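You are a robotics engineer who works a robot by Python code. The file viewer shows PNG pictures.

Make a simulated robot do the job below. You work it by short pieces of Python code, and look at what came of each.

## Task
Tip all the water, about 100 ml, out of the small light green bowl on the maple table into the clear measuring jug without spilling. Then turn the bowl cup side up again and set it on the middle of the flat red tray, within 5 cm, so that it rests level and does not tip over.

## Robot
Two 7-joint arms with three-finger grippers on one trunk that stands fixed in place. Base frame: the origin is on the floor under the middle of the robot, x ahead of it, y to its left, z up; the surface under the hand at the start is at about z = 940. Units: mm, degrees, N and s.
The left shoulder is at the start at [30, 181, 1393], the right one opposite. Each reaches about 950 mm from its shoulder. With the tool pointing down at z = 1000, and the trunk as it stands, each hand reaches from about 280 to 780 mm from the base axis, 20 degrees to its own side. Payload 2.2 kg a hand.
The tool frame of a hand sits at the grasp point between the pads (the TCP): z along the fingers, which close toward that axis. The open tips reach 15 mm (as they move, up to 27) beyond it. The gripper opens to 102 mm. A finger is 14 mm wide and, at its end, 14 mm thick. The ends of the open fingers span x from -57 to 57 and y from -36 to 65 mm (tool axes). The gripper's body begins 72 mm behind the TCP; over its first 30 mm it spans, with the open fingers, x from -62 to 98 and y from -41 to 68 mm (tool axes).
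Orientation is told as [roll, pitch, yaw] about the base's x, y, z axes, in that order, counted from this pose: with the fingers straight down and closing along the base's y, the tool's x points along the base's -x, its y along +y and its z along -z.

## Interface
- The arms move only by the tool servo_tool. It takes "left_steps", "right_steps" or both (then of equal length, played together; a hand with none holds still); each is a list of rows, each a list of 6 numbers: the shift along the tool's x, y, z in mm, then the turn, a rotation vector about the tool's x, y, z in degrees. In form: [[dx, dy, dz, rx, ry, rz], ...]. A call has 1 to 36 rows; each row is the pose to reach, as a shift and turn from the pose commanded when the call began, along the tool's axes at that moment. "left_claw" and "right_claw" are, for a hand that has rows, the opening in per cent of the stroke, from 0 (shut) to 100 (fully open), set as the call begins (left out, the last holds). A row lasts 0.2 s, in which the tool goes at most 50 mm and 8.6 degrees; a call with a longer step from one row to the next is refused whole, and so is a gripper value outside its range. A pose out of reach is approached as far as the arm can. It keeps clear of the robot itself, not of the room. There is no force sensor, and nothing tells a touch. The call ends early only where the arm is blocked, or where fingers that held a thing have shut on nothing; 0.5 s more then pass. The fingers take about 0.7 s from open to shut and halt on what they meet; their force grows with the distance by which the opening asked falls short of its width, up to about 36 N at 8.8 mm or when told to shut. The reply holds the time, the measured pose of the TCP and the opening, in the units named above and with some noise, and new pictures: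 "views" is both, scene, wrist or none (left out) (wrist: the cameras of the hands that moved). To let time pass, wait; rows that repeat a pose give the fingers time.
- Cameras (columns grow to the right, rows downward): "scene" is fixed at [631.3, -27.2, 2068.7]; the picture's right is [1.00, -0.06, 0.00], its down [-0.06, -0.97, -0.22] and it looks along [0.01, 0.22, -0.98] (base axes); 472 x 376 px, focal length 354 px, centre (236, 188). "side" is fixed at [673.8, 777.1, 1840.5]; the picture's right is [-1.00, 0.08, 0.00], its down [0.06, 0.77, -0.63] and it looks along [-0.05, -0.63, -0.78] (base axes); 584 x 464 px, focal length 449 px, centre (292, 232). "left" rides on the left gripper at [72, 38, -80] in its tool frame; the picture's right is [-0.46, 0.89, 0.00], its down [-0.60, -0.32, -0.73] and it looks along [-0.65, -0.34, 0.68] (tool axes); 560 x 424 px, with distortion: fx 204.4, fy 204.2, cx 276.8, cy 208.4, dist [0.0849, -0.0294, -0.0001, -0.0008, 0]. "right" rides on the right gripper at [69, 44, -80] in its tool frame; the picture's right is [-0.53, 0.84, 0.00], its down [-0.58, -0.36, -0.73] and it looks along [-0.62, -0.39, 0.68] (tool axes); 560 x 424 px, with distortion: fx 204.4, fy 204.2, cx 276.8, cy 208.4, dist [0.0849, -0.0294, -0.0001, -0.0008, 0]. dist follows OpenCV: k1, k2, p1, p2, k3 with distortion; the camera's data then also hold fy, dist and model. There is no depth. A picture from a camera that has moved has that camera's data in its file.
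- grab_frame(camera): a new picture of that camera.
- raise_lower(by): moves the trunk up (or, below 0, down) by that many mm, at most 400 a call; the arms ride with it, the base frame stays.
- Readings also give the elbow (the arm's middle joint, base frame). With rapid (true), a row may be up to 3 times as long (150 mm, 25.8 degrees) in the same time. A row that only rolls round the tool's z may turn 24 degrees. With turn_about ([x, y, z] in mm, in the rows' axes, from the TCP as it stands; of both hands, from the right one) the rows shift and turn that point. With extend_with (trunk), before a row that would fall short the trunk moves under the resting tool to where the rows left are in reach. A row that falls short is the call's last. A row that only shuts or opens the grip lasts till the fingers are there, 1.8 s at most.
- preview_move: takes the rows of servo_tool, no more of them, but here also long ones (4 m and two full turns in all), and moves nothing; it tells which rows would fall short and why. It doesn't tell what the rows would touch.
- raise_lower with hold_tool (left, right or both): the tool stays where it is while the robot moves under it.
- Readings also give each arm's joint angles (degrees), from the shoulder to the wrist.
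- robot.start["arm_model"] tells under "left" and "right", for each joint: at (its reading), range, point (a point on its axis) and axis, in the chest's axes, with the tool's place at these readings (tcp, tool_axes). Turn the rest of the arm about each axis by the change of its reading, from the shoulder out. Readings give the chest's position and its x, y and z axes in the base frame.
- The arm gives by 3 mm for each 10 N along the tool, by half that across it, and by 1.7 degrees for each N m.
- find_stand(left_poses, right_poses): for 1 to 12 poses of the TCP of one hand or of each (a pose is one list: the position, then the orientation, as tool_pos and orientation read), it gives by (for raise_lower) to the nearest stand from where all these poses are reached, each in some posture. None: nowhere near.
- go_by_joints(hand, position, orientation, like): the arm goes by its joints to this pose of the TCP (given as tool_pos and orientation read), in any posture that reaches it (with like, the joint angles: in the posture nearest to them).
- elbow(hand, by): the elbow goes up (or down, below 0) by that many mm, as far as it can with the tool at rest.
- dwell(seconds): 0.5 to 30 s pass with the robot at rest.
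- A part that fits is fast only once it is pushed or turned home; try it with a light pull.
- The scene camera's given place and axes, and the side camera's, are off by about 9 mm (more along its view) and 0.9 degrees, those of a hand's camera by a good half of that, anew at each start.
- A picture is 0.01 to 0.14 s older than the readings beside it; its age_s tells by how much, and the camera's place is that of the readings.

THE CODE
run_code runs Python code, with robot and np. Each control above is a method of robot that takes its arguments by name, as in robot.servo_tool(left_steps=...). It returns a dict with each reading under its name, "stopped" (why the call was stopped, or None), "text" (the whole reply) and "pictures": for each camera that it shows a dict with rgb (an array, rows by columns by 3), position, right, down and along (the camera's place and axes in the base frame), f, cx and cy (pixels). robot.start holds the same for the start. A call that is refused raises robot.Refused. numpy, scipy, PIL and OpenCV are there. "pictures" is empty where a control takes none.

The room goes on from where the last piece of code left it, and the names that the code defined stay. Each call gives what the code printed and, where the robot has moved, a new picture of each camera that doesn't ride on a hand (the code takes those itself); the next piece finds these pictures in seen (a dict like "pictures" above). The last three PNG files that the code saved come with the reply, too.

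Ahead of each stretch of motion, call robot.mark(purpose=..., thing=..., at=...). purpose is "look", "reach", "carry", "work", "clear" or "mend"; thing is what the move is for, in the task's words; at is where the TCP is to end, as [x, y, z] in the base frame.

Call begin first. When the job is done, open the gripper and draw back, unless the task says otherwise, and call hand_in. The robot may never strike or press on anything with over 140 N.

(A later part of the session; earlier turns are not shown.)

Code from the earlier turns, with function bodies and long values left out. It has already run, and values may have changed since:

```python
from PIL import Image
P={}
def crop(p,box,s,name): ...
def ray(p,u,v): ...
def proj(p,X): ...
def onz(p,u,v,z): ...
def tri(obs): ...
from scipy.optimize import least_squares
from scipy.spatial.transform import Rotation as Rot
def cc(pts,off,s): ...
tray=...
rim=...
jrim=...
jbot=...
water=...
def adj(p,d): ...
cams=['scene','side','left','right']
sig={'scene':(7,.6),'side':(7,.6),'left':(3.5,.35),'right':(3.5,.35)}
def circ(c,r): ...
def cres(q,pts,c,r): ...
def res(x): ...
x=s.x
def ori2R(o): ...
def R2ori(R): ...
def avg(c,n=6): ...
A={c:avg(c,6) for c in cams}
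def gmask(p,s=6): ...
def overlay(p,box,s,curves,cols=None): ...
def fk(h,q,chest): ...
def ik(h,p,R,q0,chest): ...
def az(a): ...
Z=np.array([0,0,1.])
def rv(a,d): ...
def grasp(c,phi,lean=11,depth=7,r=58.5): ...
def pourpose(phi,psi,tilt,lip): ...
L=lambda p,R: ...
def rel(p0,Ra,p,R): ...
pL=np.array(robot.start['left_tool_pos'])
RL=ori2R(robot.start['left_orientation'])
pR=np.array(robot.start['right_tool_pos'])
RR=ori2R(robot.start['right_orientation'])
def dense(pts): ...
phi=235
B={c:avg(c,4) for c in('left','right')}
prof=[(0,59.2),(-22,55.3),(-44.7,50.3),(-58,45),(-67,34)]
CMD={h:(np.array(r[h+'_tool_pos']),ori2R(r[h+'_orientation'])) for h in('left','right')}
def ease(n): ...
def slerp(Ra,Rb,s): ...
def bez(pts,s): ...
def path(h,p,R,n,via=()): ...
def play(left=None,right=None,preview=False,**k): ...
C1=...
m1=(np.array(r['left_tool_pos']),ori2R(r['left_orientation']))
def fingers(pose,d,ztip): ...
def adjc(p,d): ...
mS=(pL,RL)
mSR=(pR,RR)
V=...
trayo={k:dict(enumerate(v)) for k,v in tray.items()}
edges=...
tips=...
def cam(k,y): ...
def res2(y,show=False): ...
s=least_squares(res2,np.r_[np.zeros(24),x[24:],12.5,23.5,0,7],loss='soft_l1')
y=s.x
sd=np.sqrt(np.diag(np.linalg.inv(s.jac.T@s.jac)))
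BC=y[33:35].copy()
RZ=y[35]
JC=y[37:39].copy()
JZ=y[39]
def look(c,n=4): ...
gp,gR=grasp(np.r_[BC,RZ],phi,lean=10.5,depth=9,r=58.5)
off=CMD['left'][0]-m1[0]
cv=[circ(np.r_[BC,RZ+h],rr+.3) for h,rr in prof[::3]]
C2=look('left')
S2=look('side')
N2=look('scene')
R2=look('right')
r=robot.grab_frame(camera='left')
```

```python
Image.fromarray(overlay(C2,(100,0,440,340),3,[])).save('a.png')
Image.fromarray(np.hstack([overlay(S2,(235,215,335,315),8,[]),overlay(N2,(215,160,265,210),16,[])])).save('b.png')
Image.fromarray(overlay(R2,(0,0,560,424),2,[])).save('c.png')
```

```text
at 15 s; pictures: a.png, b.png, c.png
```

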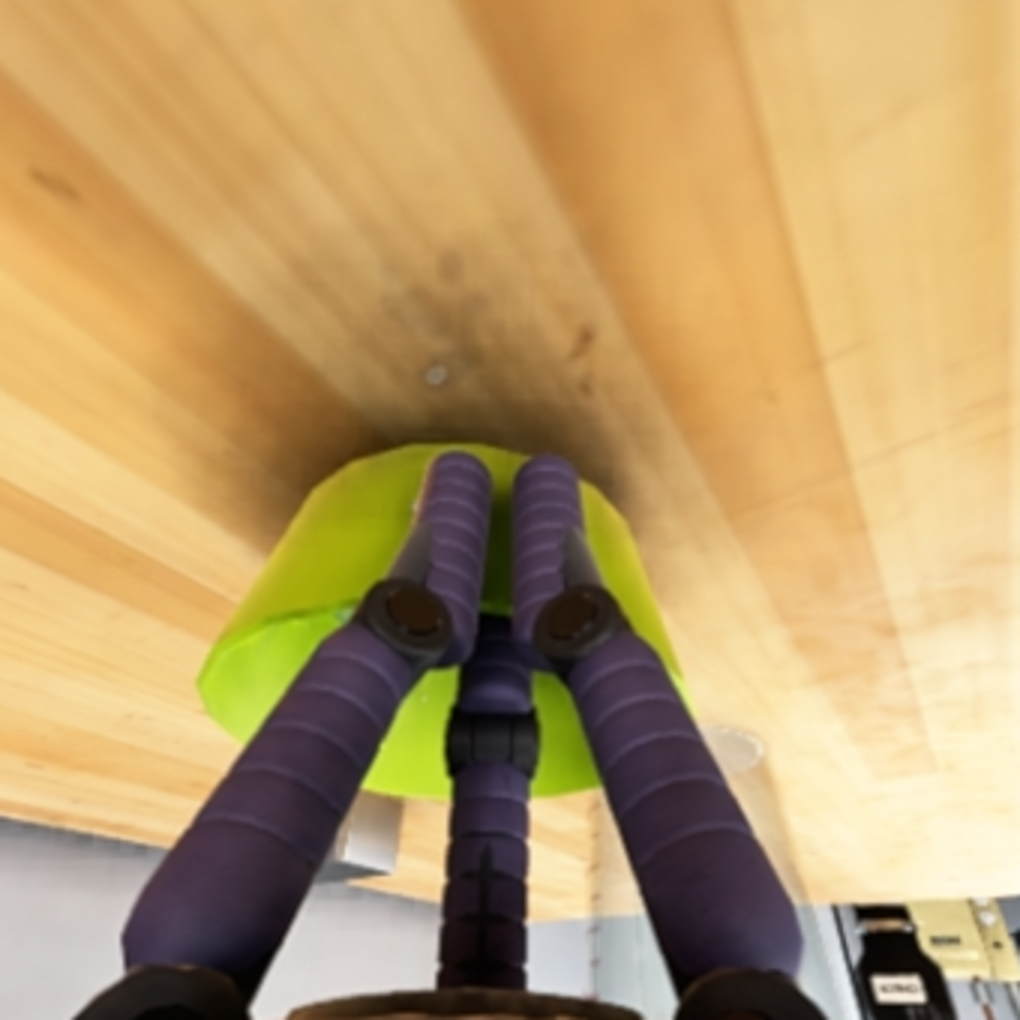

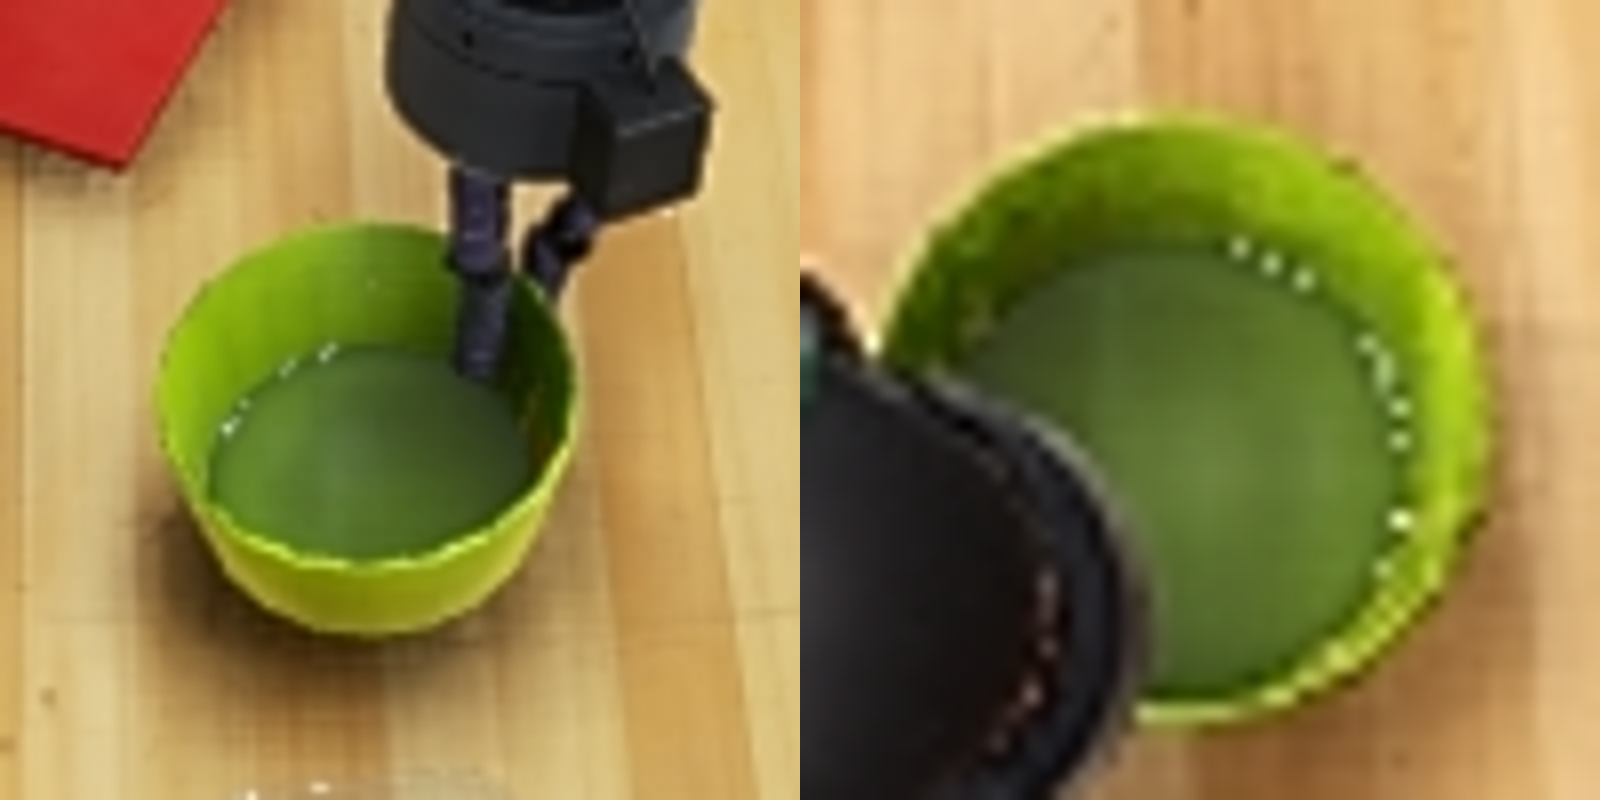

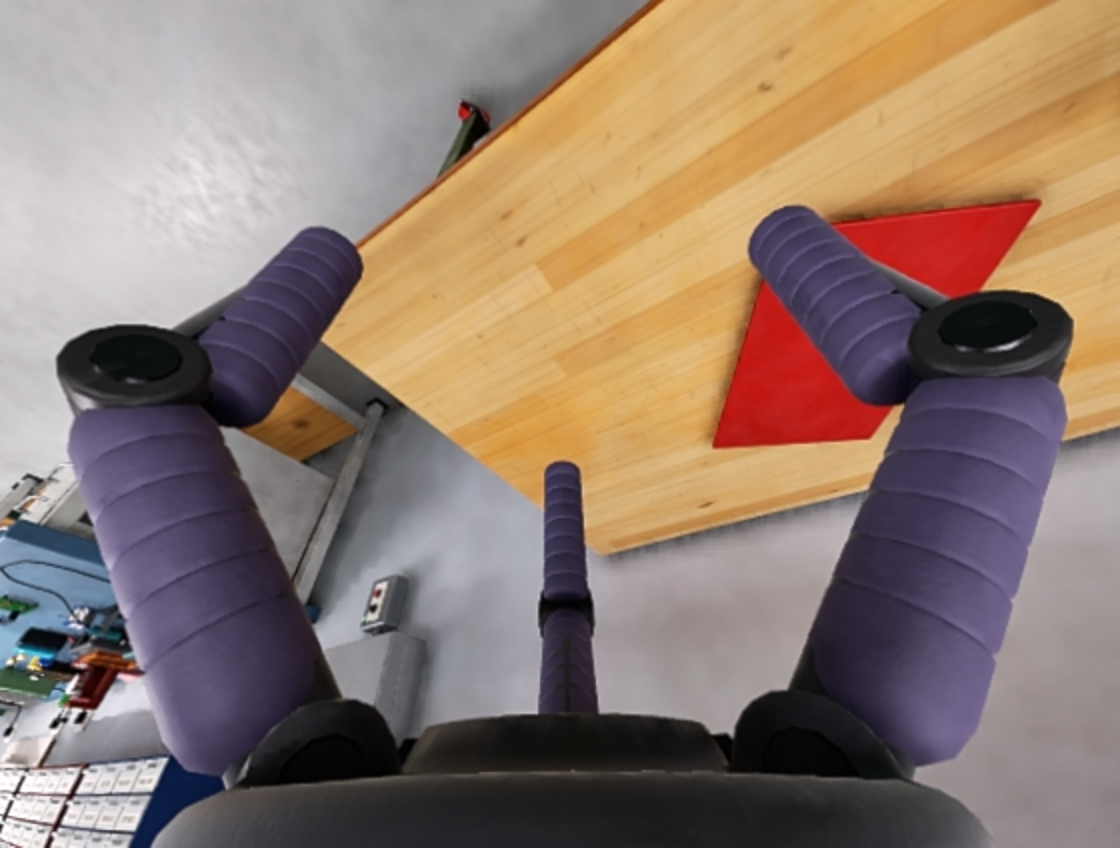

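```python
def nR(a,b): return Rot.from_rotvec(np.radians([a,b,0])).as_matrix()
def tocam(p,c,Rb):
    q=dict(p);q['position']=Rb.T@(p['position']-c)
    for k in('right','down','along'):q[k]=Rb.T@p[k]
    return q
def fitrim(obs,c0,Rb0):
    f=lambda z:np.concatenate([cres(tocam(p,z[:3],Rb0@nR(*z[3:])),pts,np.zeros(3),59.5) for p,pts in obs])
    s=least_squares(f,np.r_[c0,0,0]);print('fit',s.x,'sd',np.sqrt(np.diag(np.linalg.inv(s.jac.T@s.jac)))*.4,'rms',np.sqrt(np.mean(s.fun**2)))
    return s.x[:3],Rb0@nR(*s.x[3:])
rimC2=cc([(196,685),(222,640),(280,611),(350,599),(208,716),(240,741),(370,787),(440,797),(540,798),(595,790),(494,610),(688,695)],(100,0),3)
obs=[(C2,rimC2),
(S2,cc([(156,395),(200,290),(270,241),(365,222),(440,233),(545,298),(581,395),(545,495),(460,556),(370,573),(280,557),(195,497)],(235,215),8)),
(N2,cc([(80,335),(170,185),(370,110),(580,185),(693,420),(620,620),(380,730)],(215,160),16))]
bc,bR=fitrim(obs,np.r_[BC,RZ],np.eye(3));print(bR[:,2])
m2=(np.array([613.4,167.3,1003.6]),ori2R([-5.5,-9.0,85.3]))
def bowlcv(c,Rb,pr=((0,59.5),(-56,46))): return [c+circ([0,0,h],rr)@Rb.T for h,rr in pr]
Image.fromarray(overlay(C2,(130,120,380,290),4,bowlcv(bc,bR))).save('a.png')
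Image.fromarray(np.hstack([overlay(S2,(235,215,335,315),8,bowlcv(bc,bR)),overlay(N2,(215,160,265,210),16,bowlcv(bc,bR))])).save('b.png')
```

```text
fit [ 653.82  206.37 1010.34    0.7     0.94] sd [0.23 0.18 0.16 0.15 0.19] rms 0.4991803310900658
[ 0.02 -0.01  1.  ]
at 15 s; pictures: a.png, b.png
```

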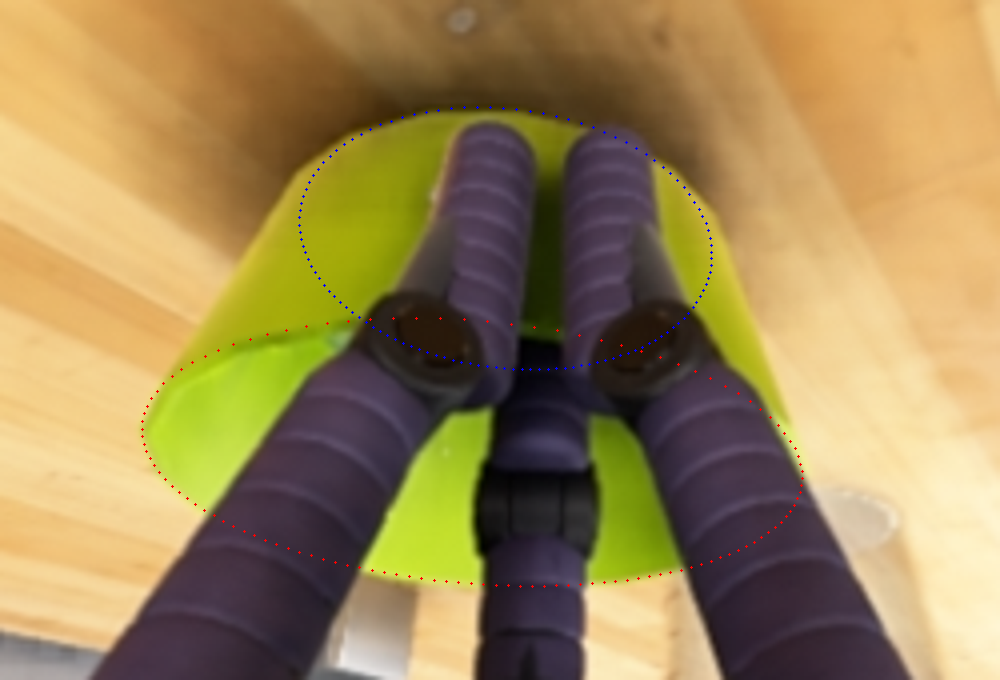

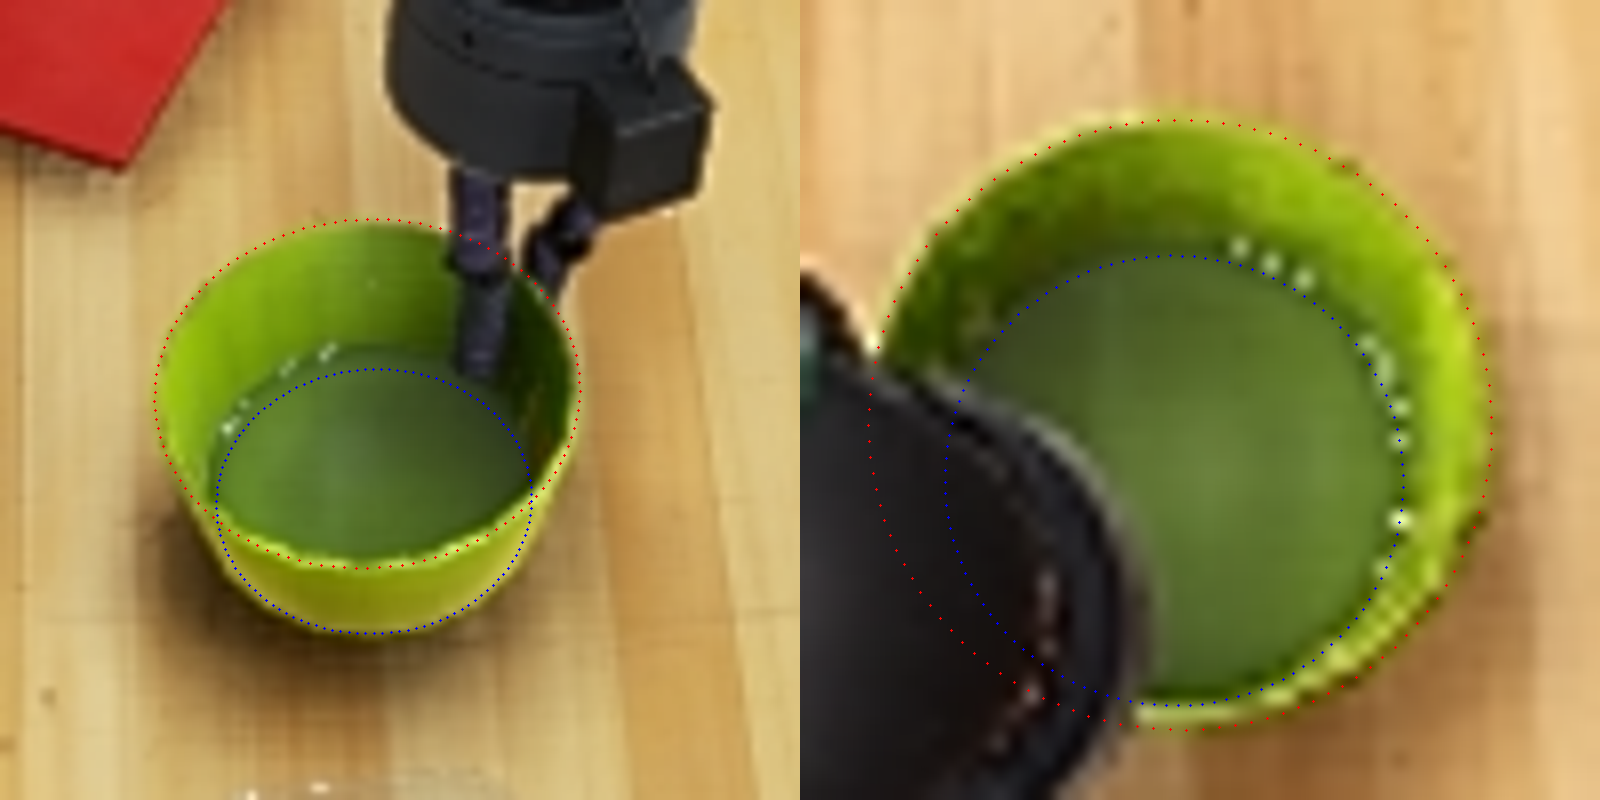

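```python
# bowl in tool frame
hb_c=m2[1].T@(bc-m2[0]);hb_R=m2[1].T@bR
def setframe(hb_c,hb_R):
    n=hb_R[:,2];g=-hb_c-n*(-hb_c@n);g/=np.linalg.norm(g)
    return np.c_[g,np.cross(n,g),n]   # x toward the grip
hb_R=setframe(hb_c,hb_R)
def toolfor(c,Rb): R=Rb@hb_R.T;return c-R@hb_c,R
def bowlof(p,R): return p+R@hb_c,R@hb_R
PH,PS=243,105
def pp(t,b,h):
    Rt=rv(np.cross(Z,az(PS)),t);lip=np.r_[JC,JZ+h]-az(PS)*b
    return toolfor(lip-Rt@az(PS)*58.5,Rt@rv(Z,PH))
g=np.mgrid[-60:60:1.,-60:60:1.,-67:0:1.].reshape(3,-1).T+.5
ins=g[np.hypot(g[:,0],g[:,1])<np.interp(g[:,2],[-66,-55,-45,0],[28,43.5,46.5,57],left=0)]
print('vol',(ins[:,2]<-45).sum()/1e3)
print([(t,round(((ins-[57,0,0])@[-np.sin(np.radians(t)),0,np.cos(np.radians(t))]<0).sum()/1e3)) for t in range(35,86,5)])
bowlpts=np.vstack([circ([0,0,h],np.interp(h,[-70,-56,0],[34,46.5,60]))[::8] for h in np.arange(-70,1,2.)])
handpts=np.vstack([circ([0,0,h],42 if h>-190 else 52)[::12] for h in np.arange(-280,-70,6.)]+[az(150)*a+az(60)*b+Z*h for a in(45,60,75) for b in(-18,0,18) for h in(-85,-100,-120,-140)]+[az(28)*a+az(118)*b+Z*h for a in(75,95,120) for b in(-18,0,18) for h in(-70,-100,-130)])
jugpts=np.vstack([circ(np.r_[JC,JZ],59.5)[::4]]+[np.r_[JC,JZ+2]+az(235)*a for a in(62,68,74)]+[np.r_[JC,JZ]+az(55)*a+az(145)*b for a in range(60,110,5) for b in(-12,0,12)])
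from scipy.spatial import cKDTree
kd=cKDTree(jugpts)
def clear(p,R):
    c,Rb=bowlof(p,R);return round(kd.query(c+bowlpts@Rb.T)[0].min()),round(kd.query(p+handpts@R.T)[0].min())
KEY=[(8,78,42),(25,38,54),(40,8,48),(50,5,39),(60,5,30),(70,6,22),(80,8,18),(90,11,17),(100,14,18),(106,16,20)]
q=np.array([-4.9,34.5,26.2,74.9,-40.8,47.9,117.5]);ch=np.array([4,0,1220.2])
for k in KEY:
    p,R=pp(*k);q,e=ik('left',p,R,q,ch);print(k,p.round(),clear(p,R),q.round(),round(e,1))
print(play([pp(*k) for k in KEY],preview=True))
```

```text
vol 108.528
[(35, 168), (40, 128), (45, 97), (50, 68), (55, 46), (60, 28), (65, 15), (70, 6), (75, 1), (80, 0), (85, 0)]
(8, 78, 42) [ 683.  247. 1133.] (31, 142) [  1.  39.  13.  58. -24.  65. 112.] 0.0
(25, 38, 54) [ 671.  292. 1174.] (15, 146) [ 9. 33. 11. 59. -4. 65. 95.] 0.0
(40, 8, 48) [ 660.  333. 1191.] (12, 138) [18. 33. 10. 58. 14. 69. 81.] 0.0
(50, 5, 39) [ 656.  347. 1195.] (12, 124) [23. 34. 10. 56. 25. 73. 75.] 0.0
(60, 5, 30) [ 652.  360. 1197.] (12, 109) [27. 37.  9. 54. 35. 78. 69.] 0.0
(70, 6, 22) [ 649.  374. 1198.] (14, 93) [31. 40.  9. 52. 44. 84. 66.] 0.0
(80, 8, 18) [ 645.  388. 1199.] (20, 80) [35. 44.  8. 49. 53. 90. 64.] 0.0
(90, 11, 17) [ 641.  402. 1201.] (26, 69) [37. 49.  7. 46. 61. 96. 63.] 0.0
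(100, 14, 18) [ 637.  416. 1202.] (33, 60) [ 39.  54.   6.  43.  69. 102.  64.] 0.0
(106, 16, 20) [ 635.  424. 1202.] (37, 55) [ 40.  57.   6.  41.  74. 105.  65.] 0.0
every row is in reach
at 15 s; pictures: scene, side
```

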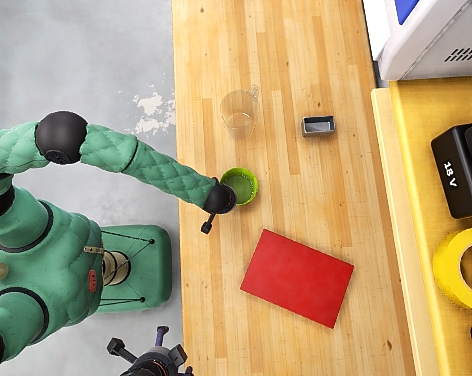

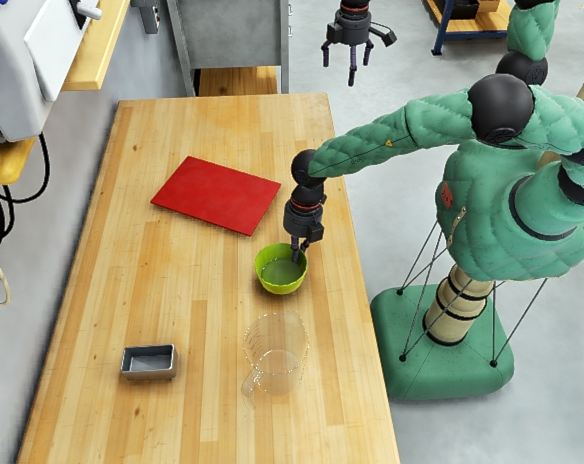

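```python
p,R=pp(4,84,54)
robot.mark(purpose='carry',thing='small light green bowl with the water, to the clear measuring jug',at=[float(v) for v in p])
w=path('left',p,R,18,via=[CMD['left'][0]+Z*85]);print([clear(*a)[0] for a in w])
r=play(w)
m3=(np.array(r['left_tool_pos']),ori2R(r['left_orientation']))
jv=[circ(np.r_[JC,JZ],58.8)]
def show(m,n=2,ov=True):
    global C,S,N
    C=look('left',n);S=look('side',n);N=look('scene',n)
    cv=(bowlcv(*bowlof(*m))+jv) if ov else []
    Image.fromarray(overlay(C,(130,90,480,340),3,cv)).save('a.png')
    Image.fromarray(np.hstack([overlay(S,(200,200,340,420),4,cv),overlay(N,(195,70,305,180),8,cv)])).save('b.png')
show(m3)
```

```text
[126, 124, 120, 114, 108, 101, 93, 85, 78, 71, 64, 59, 53, 48, 44, 41, 39, 38]
left cmd [ 684.4  240.7 1138. ] [ -6.6  -4.4 104.3]
None
t: 19.2
left_tool_pos: [682.8, 240.2, 1137.6]
left_orientation: [-6.6, -4.6, 104.2]
left_opening: 4.7
left_joint angles: [-1.6, 39.2, 12.9, 57.5, -28.4, 67.8, 115.0]
left_elbow: [322.1, 249.2, 1443.6]
right_tool_pos: [462.4, -217.0, 1230.3]
right_orientation: [-0.2, 0.1, 0.0]
right_opening: 99.4
right_joint angles: [-6.5, 2.2, 16.2, 97.2, -21.6, 68.1, 15.3]
right_elbow: [132.2, -292.0, 1558.3]
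left joints allow a turn about the tool's z of: [280.0, -60.0]
trunk travel left (down, up): [-307.0, 233.0]
chest position: [3.7, -0.9, 1221.5]
chest axes: [[1.0, 0.0, -0.0035], [0.0, 1.0, 0.0], [0.0035, 0.0, 1.0]]
at 19 s; pictures: scene, side, a.png, b.png
```

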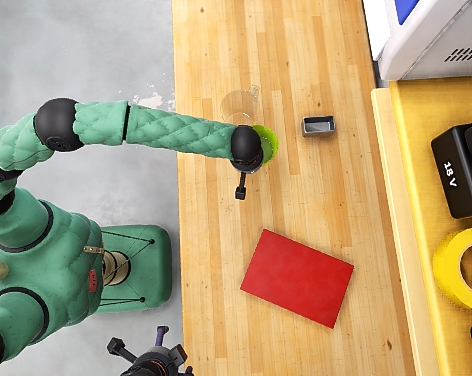

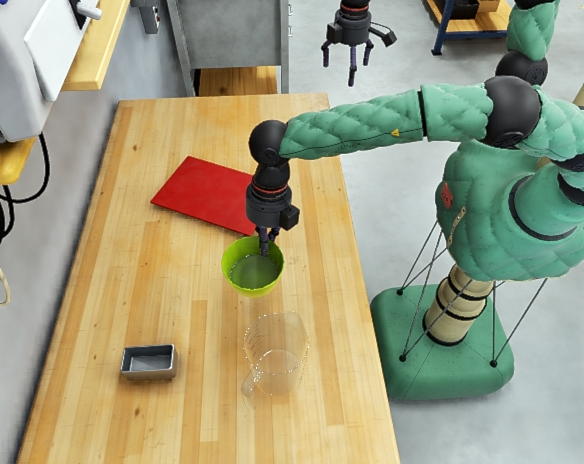

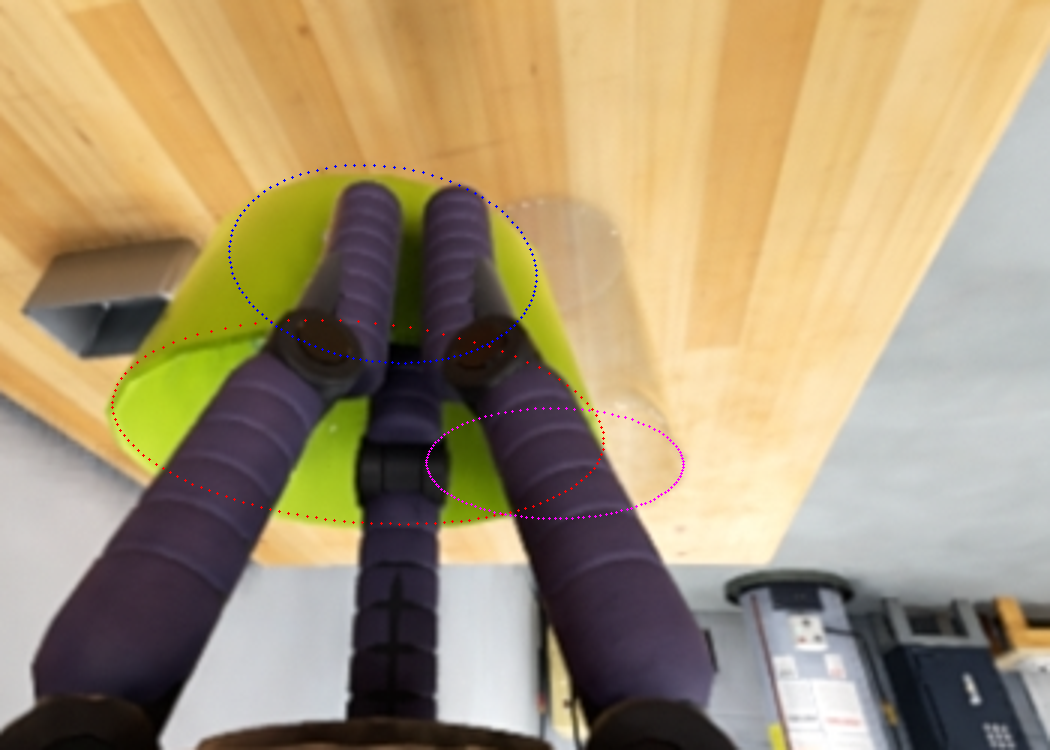

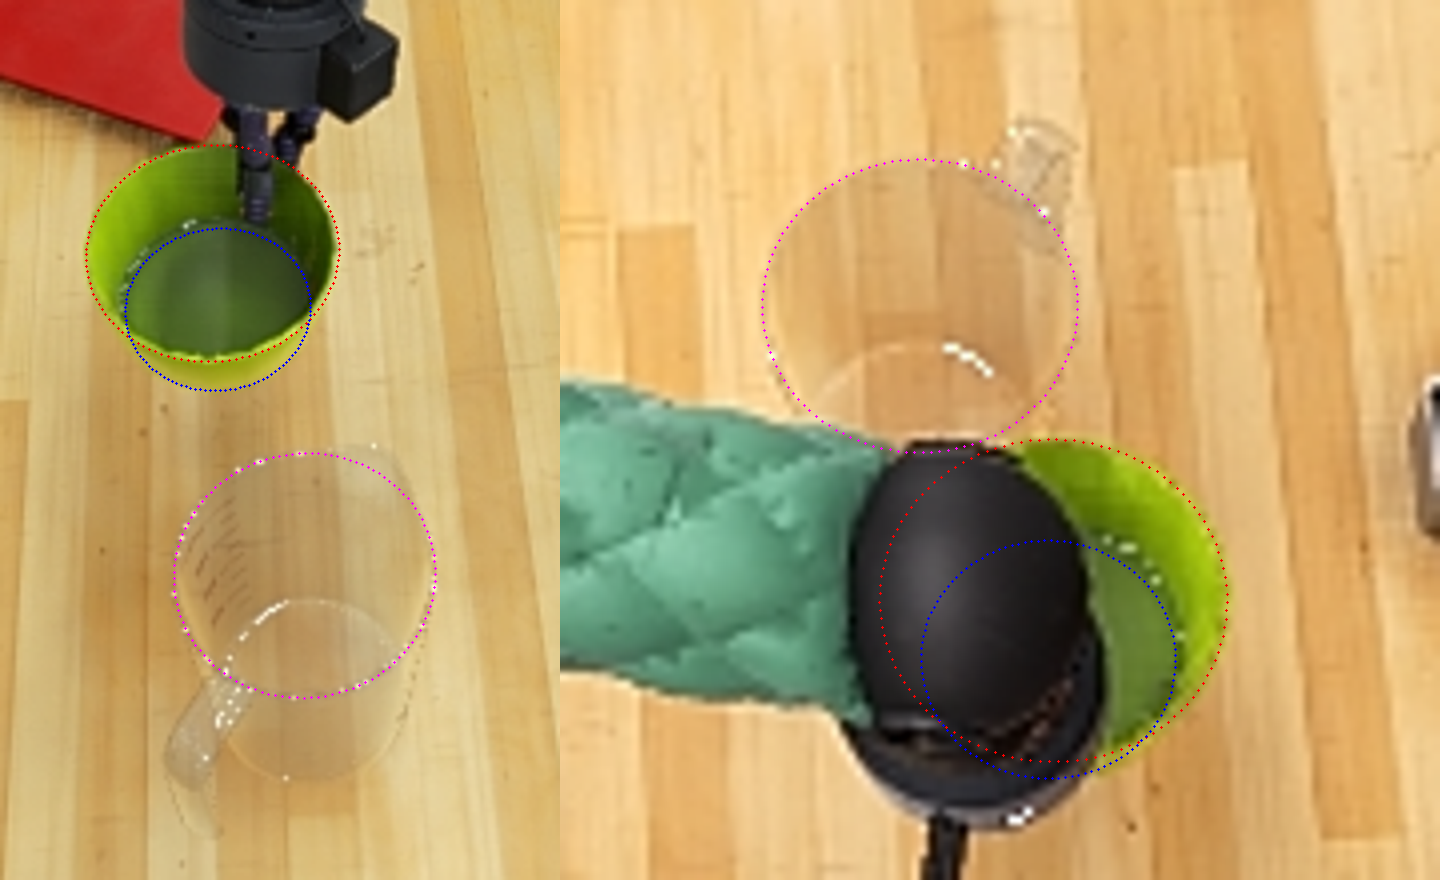

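```python
from scipy.interpolate import PchipInterpolator as PI
KEY=np.array([(4,84,54),(20,44,59),(35,11,53),(42,6,47),(50,5,40),(60,5,31),(70,6,22),(80,8,16),(90,11,14),(100,14,14),(108,16,15)],float)
kf=PI(KEY[:,0],KEY[:,1:])
pt=lambda t:pp(t,*kf(t))
w=[pt(4+31*s) for s in ease(16)];print([clear(*a)[0] for a in w])
robot.mark(purpose='work',thing='tip the water from the bowl into the clear measuring jug',at=[float(v) for v in pt(106)[0]])
r=play(w)
M=lambda r:(np.array(r['left_tool_pos']),ori2R(r['left_orientation']))
show(M(r))
```

```text
[38, 36, 34, 31, 28, 25, 22, 19, 16, 14, 13, 12, 12, 12, 12, 12]
left cmd [ 661.7  325.2 1188.8] [ -7.   26.6 104.2]
None
t: 23.0
left_tool_pos: [660.9, 326.1, 1190.2]
left_orientation: [-6.9, 26.3, 104.2]
left_opening: 4.7
left_joint angles: [15.6, 31.2, 10.3, 59.9, 8.0, 67.1, 85.5]
left_elbow: [272.9, 335.9, 1458.0]
right_tool_pos: [463.0, -215.5, 1230.7]
right_orientation: [-0.2, 0.1, 0.0]
right_opening: 99.4
right_joint angles: [-6.5, 2.3, 16.2, 97.1, -21.6, 68.2, 15.3]
right_elbow: [132.2, -292.0, 1558.3]
left joints allow a turn about the tool's z of: [250.0, -80.0]
trunk travel left (down, up): [-307.0, 233.0]
chest position: [3.1, 0.4, 1220.6]
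chest axes: [[1.0, 0.0, -0.0033], [0.0, 1.0, -0.0006], [0.0033, 0.0006, 1.0]]
at 23 s; pictures: scene, side, a.png, b.png
```

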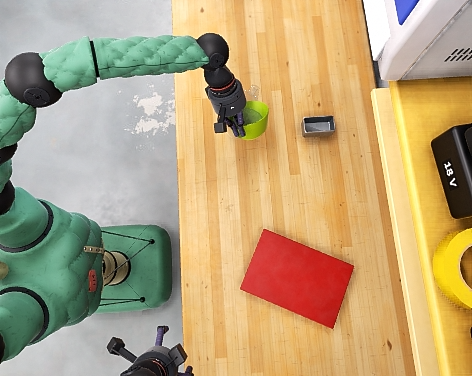

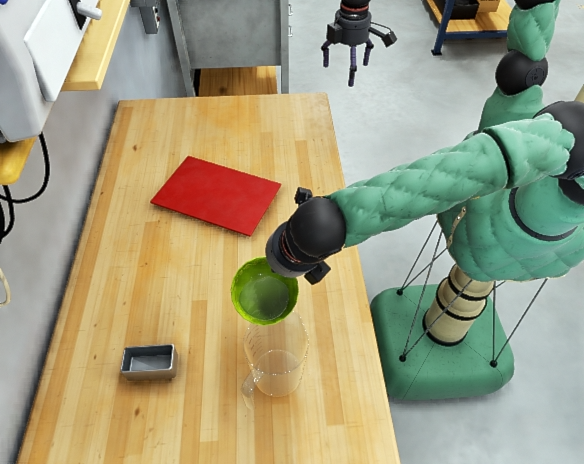

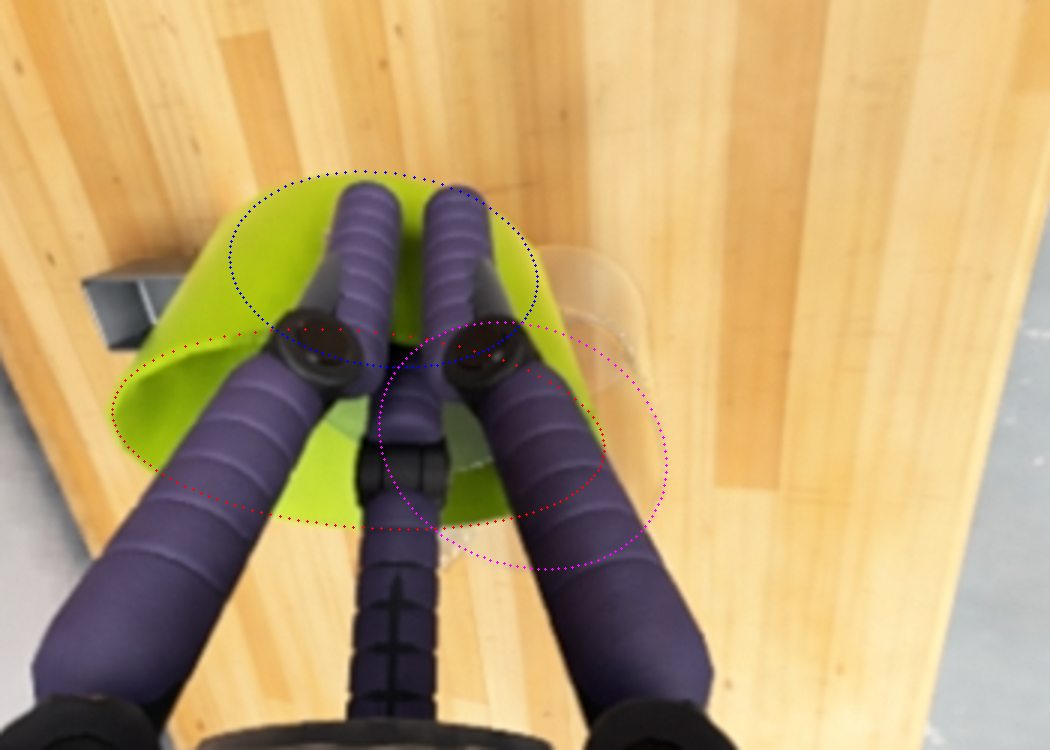

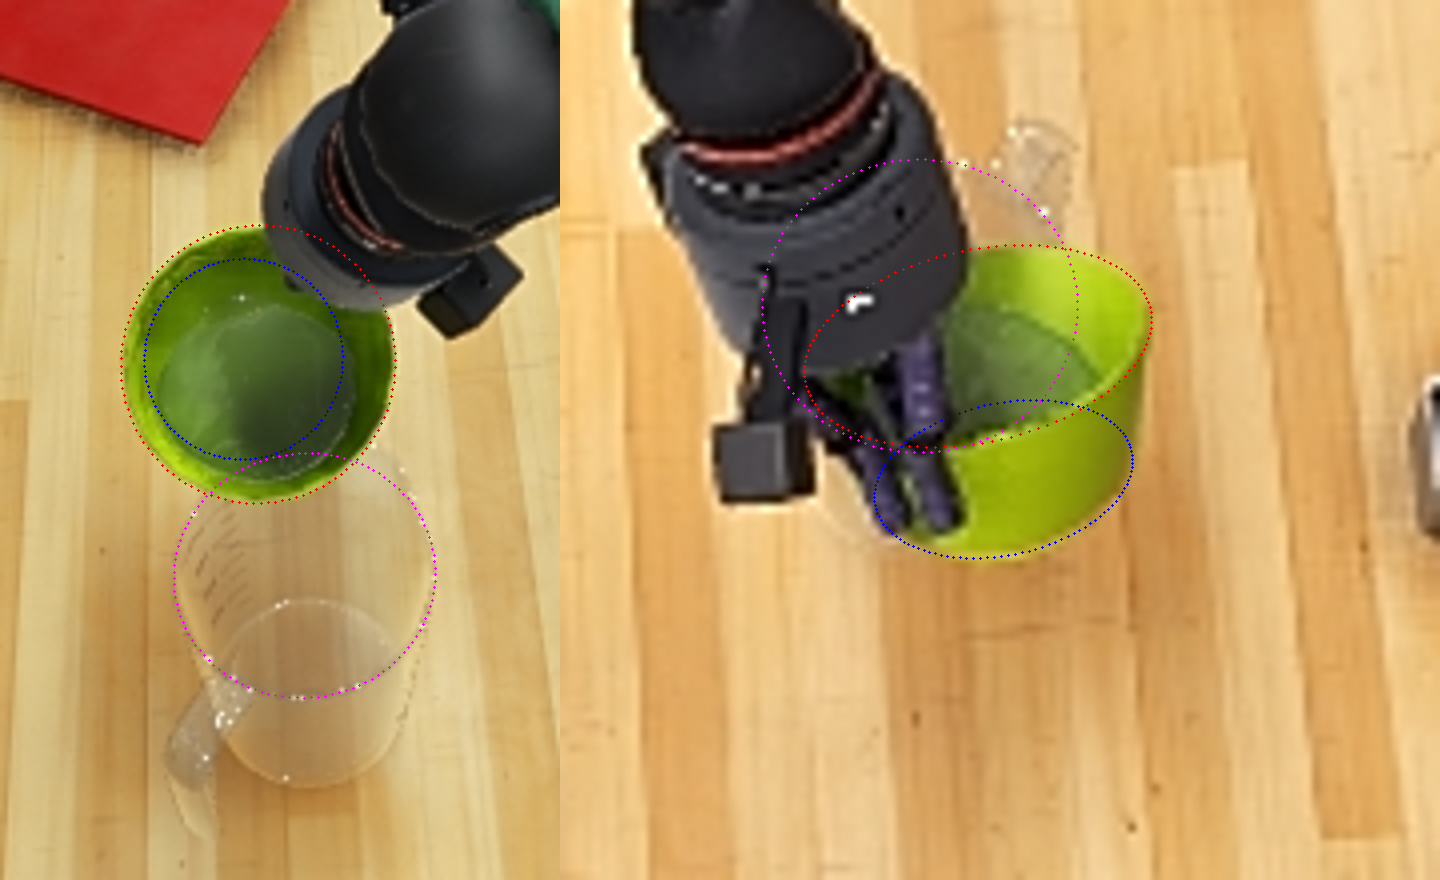

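```python
tf=PI([0,1,4,14,22,30,35,36],[35,35.6,40.5,52,62.5,77,88,89.5])
w=[pt(float(tf(i))) for i in range(1,37)]
r=play(w,views='both');mid=r['pictures']
if not r['stopped']:
    r=play([pt(89.5+16.5*s) for s in ease(7)])
show(M(r),n=1,ov=False)
Image.fromarray(np.hstack([overlay(mid['left'],(130,90,480,340),2,[]),overlay(mid['side'],(200,200,340,450),2,[])])).save('c.png')
```

```text
left cmd [ 641.4  400.9 1198.1] [-11.1  81.1 100.4]
None
t: 31.0
left_tool_pos: [640.6, 400.1, 1201.0]
left_orientation: [-11.2, 80.9, 100.4]
left_opening: 4.3
left_joint angles: [37.3, 46.8, 8.0, 48.6, 60.5, 95.1, 62.0]
left_elbow: [276.4, 429.0, 1351.8]
right_tool_pos: [462.9, -215.0, 1230.8]
right_orientation: [-0.2, 0.1, 0.0]
right_opening: 99.4
right_joint angles: [-6.5, 2.3, 16.2, 97.1, -21.6, 68.2, 15.2]
right_elbow: [132.2, -292.0, 1558.3]
left joints allow a turn about the tool's z of: [240.0, -110.0]
trunk travel left (down, up): [-307.0, 233.0]
chest position: [3.0, 1.9, 1221.1]
chest axes: [[1.0, 0.0, -0.0031], [0.0, 1.0, -0.0011], [0.0031, 0.0011, 1.0]]
left cmd [ 635.2  424.2 1196.9] [178.7  82.3 -69.7]
None
t: 33.4
left_tool_pos: [633.9, 422.4, 1198.0]
left_orientation: [-180.0, 82.3, -68.4]
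left_opening: 4.3
left_joint angles: [40.5, 54.8, 6.8, 44.0, 73.8, 104.6, 62.9]
left_elbow: [286.5, 441.3, 1303.0]
right_tool_pos: [462.9, -215.0, 1230.8]
right_orientation: [-0.2, 0.1, 0.0]
right_opening: 99.4
right_joint angles: [-6.4, 2.3, 16.2, 97.1, -21.6, 68.2, 15.2]
right_elbow: [132.2, -292.0, 1558.3]
left joints allow a turn about the tool's z of: [250.0, -110.0]
trunk travel left (down, up): [-307.0, 233.0]
chest position: [3.0, 1.9, 1221.1]
chest axes: [[1.0, 0.0, -0.0031], [0.0, 1.0, -0.0012], [0.0031, 0.0012, 1.0]]
Traceback (most recent call last):
  File "code21", line 8, in <module>
    Image.fromarray(np.hstack([overlay(mid['left'],(130,90,480,340),2,[]),overlay(mid['side'],(200,200,340,450),2,[])])).save('c.png')
                                                                                  ~~~^^^^^^^^
KeyError: 'side'
at 33 s; pictures: scene, side, a.png, b.png
```

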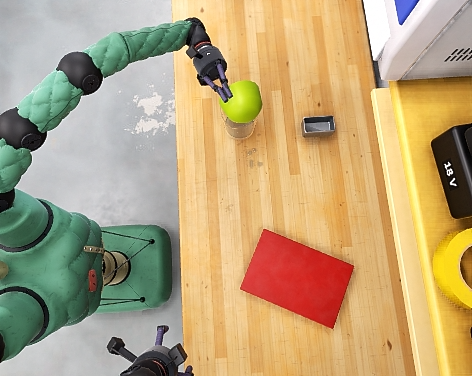

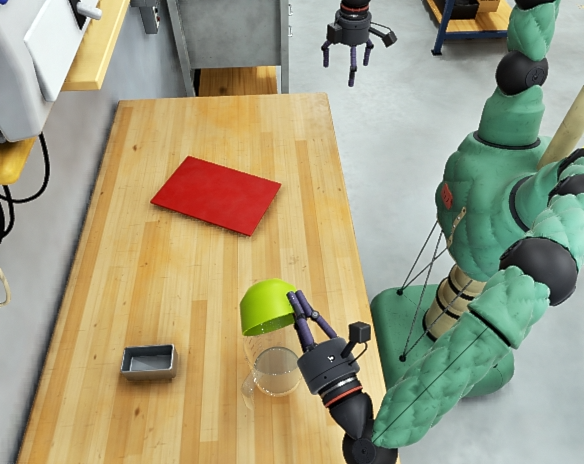

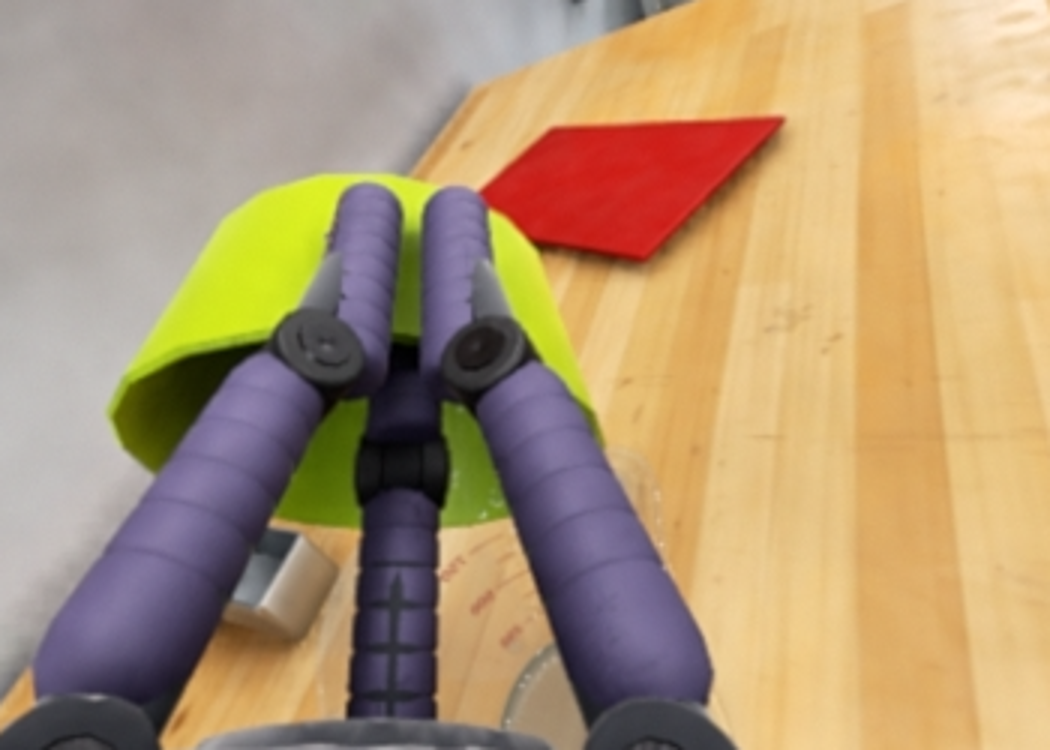

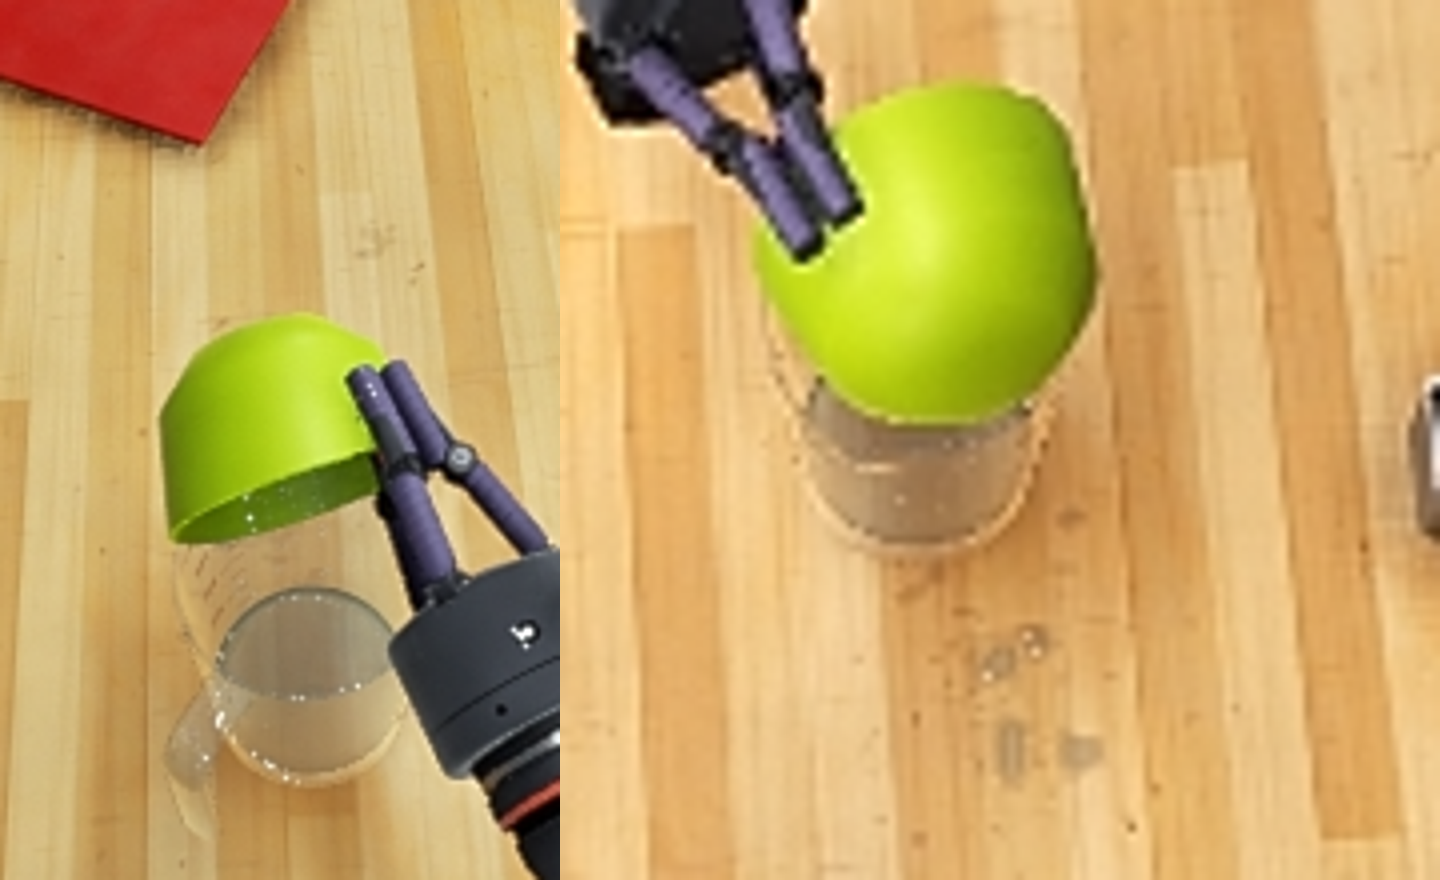

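```python
r=robot.dwell(seconds=2.5)
C=look('left',3);S=look('side',3);N=look('scene',3)
Image.fromarray(np.hstack([overlay(mid['left'],(200,190,380,340),4,[]),overlay(C,(200,190,380,340),4,[])])).save('a.png')
lv=[circ(np.r_[JC,z],46.5+(z-945)*.08) for z in(945,960)]
Image.fromarray(np.hstack([overlay(S,(230,270,320,410),7,lv+jv),overlay(S,(230,270,320,410),7,[])])).save('b.png')
Image.fromarray(np.hstack([overlay(N,(205,110,285,220),8,[]),overlay(A['scene'],(205,110,285,220),8,[])])).save('c.png')
```

```text
at 36 s; pictures: scene, side, a.png, b.png, c.png
```

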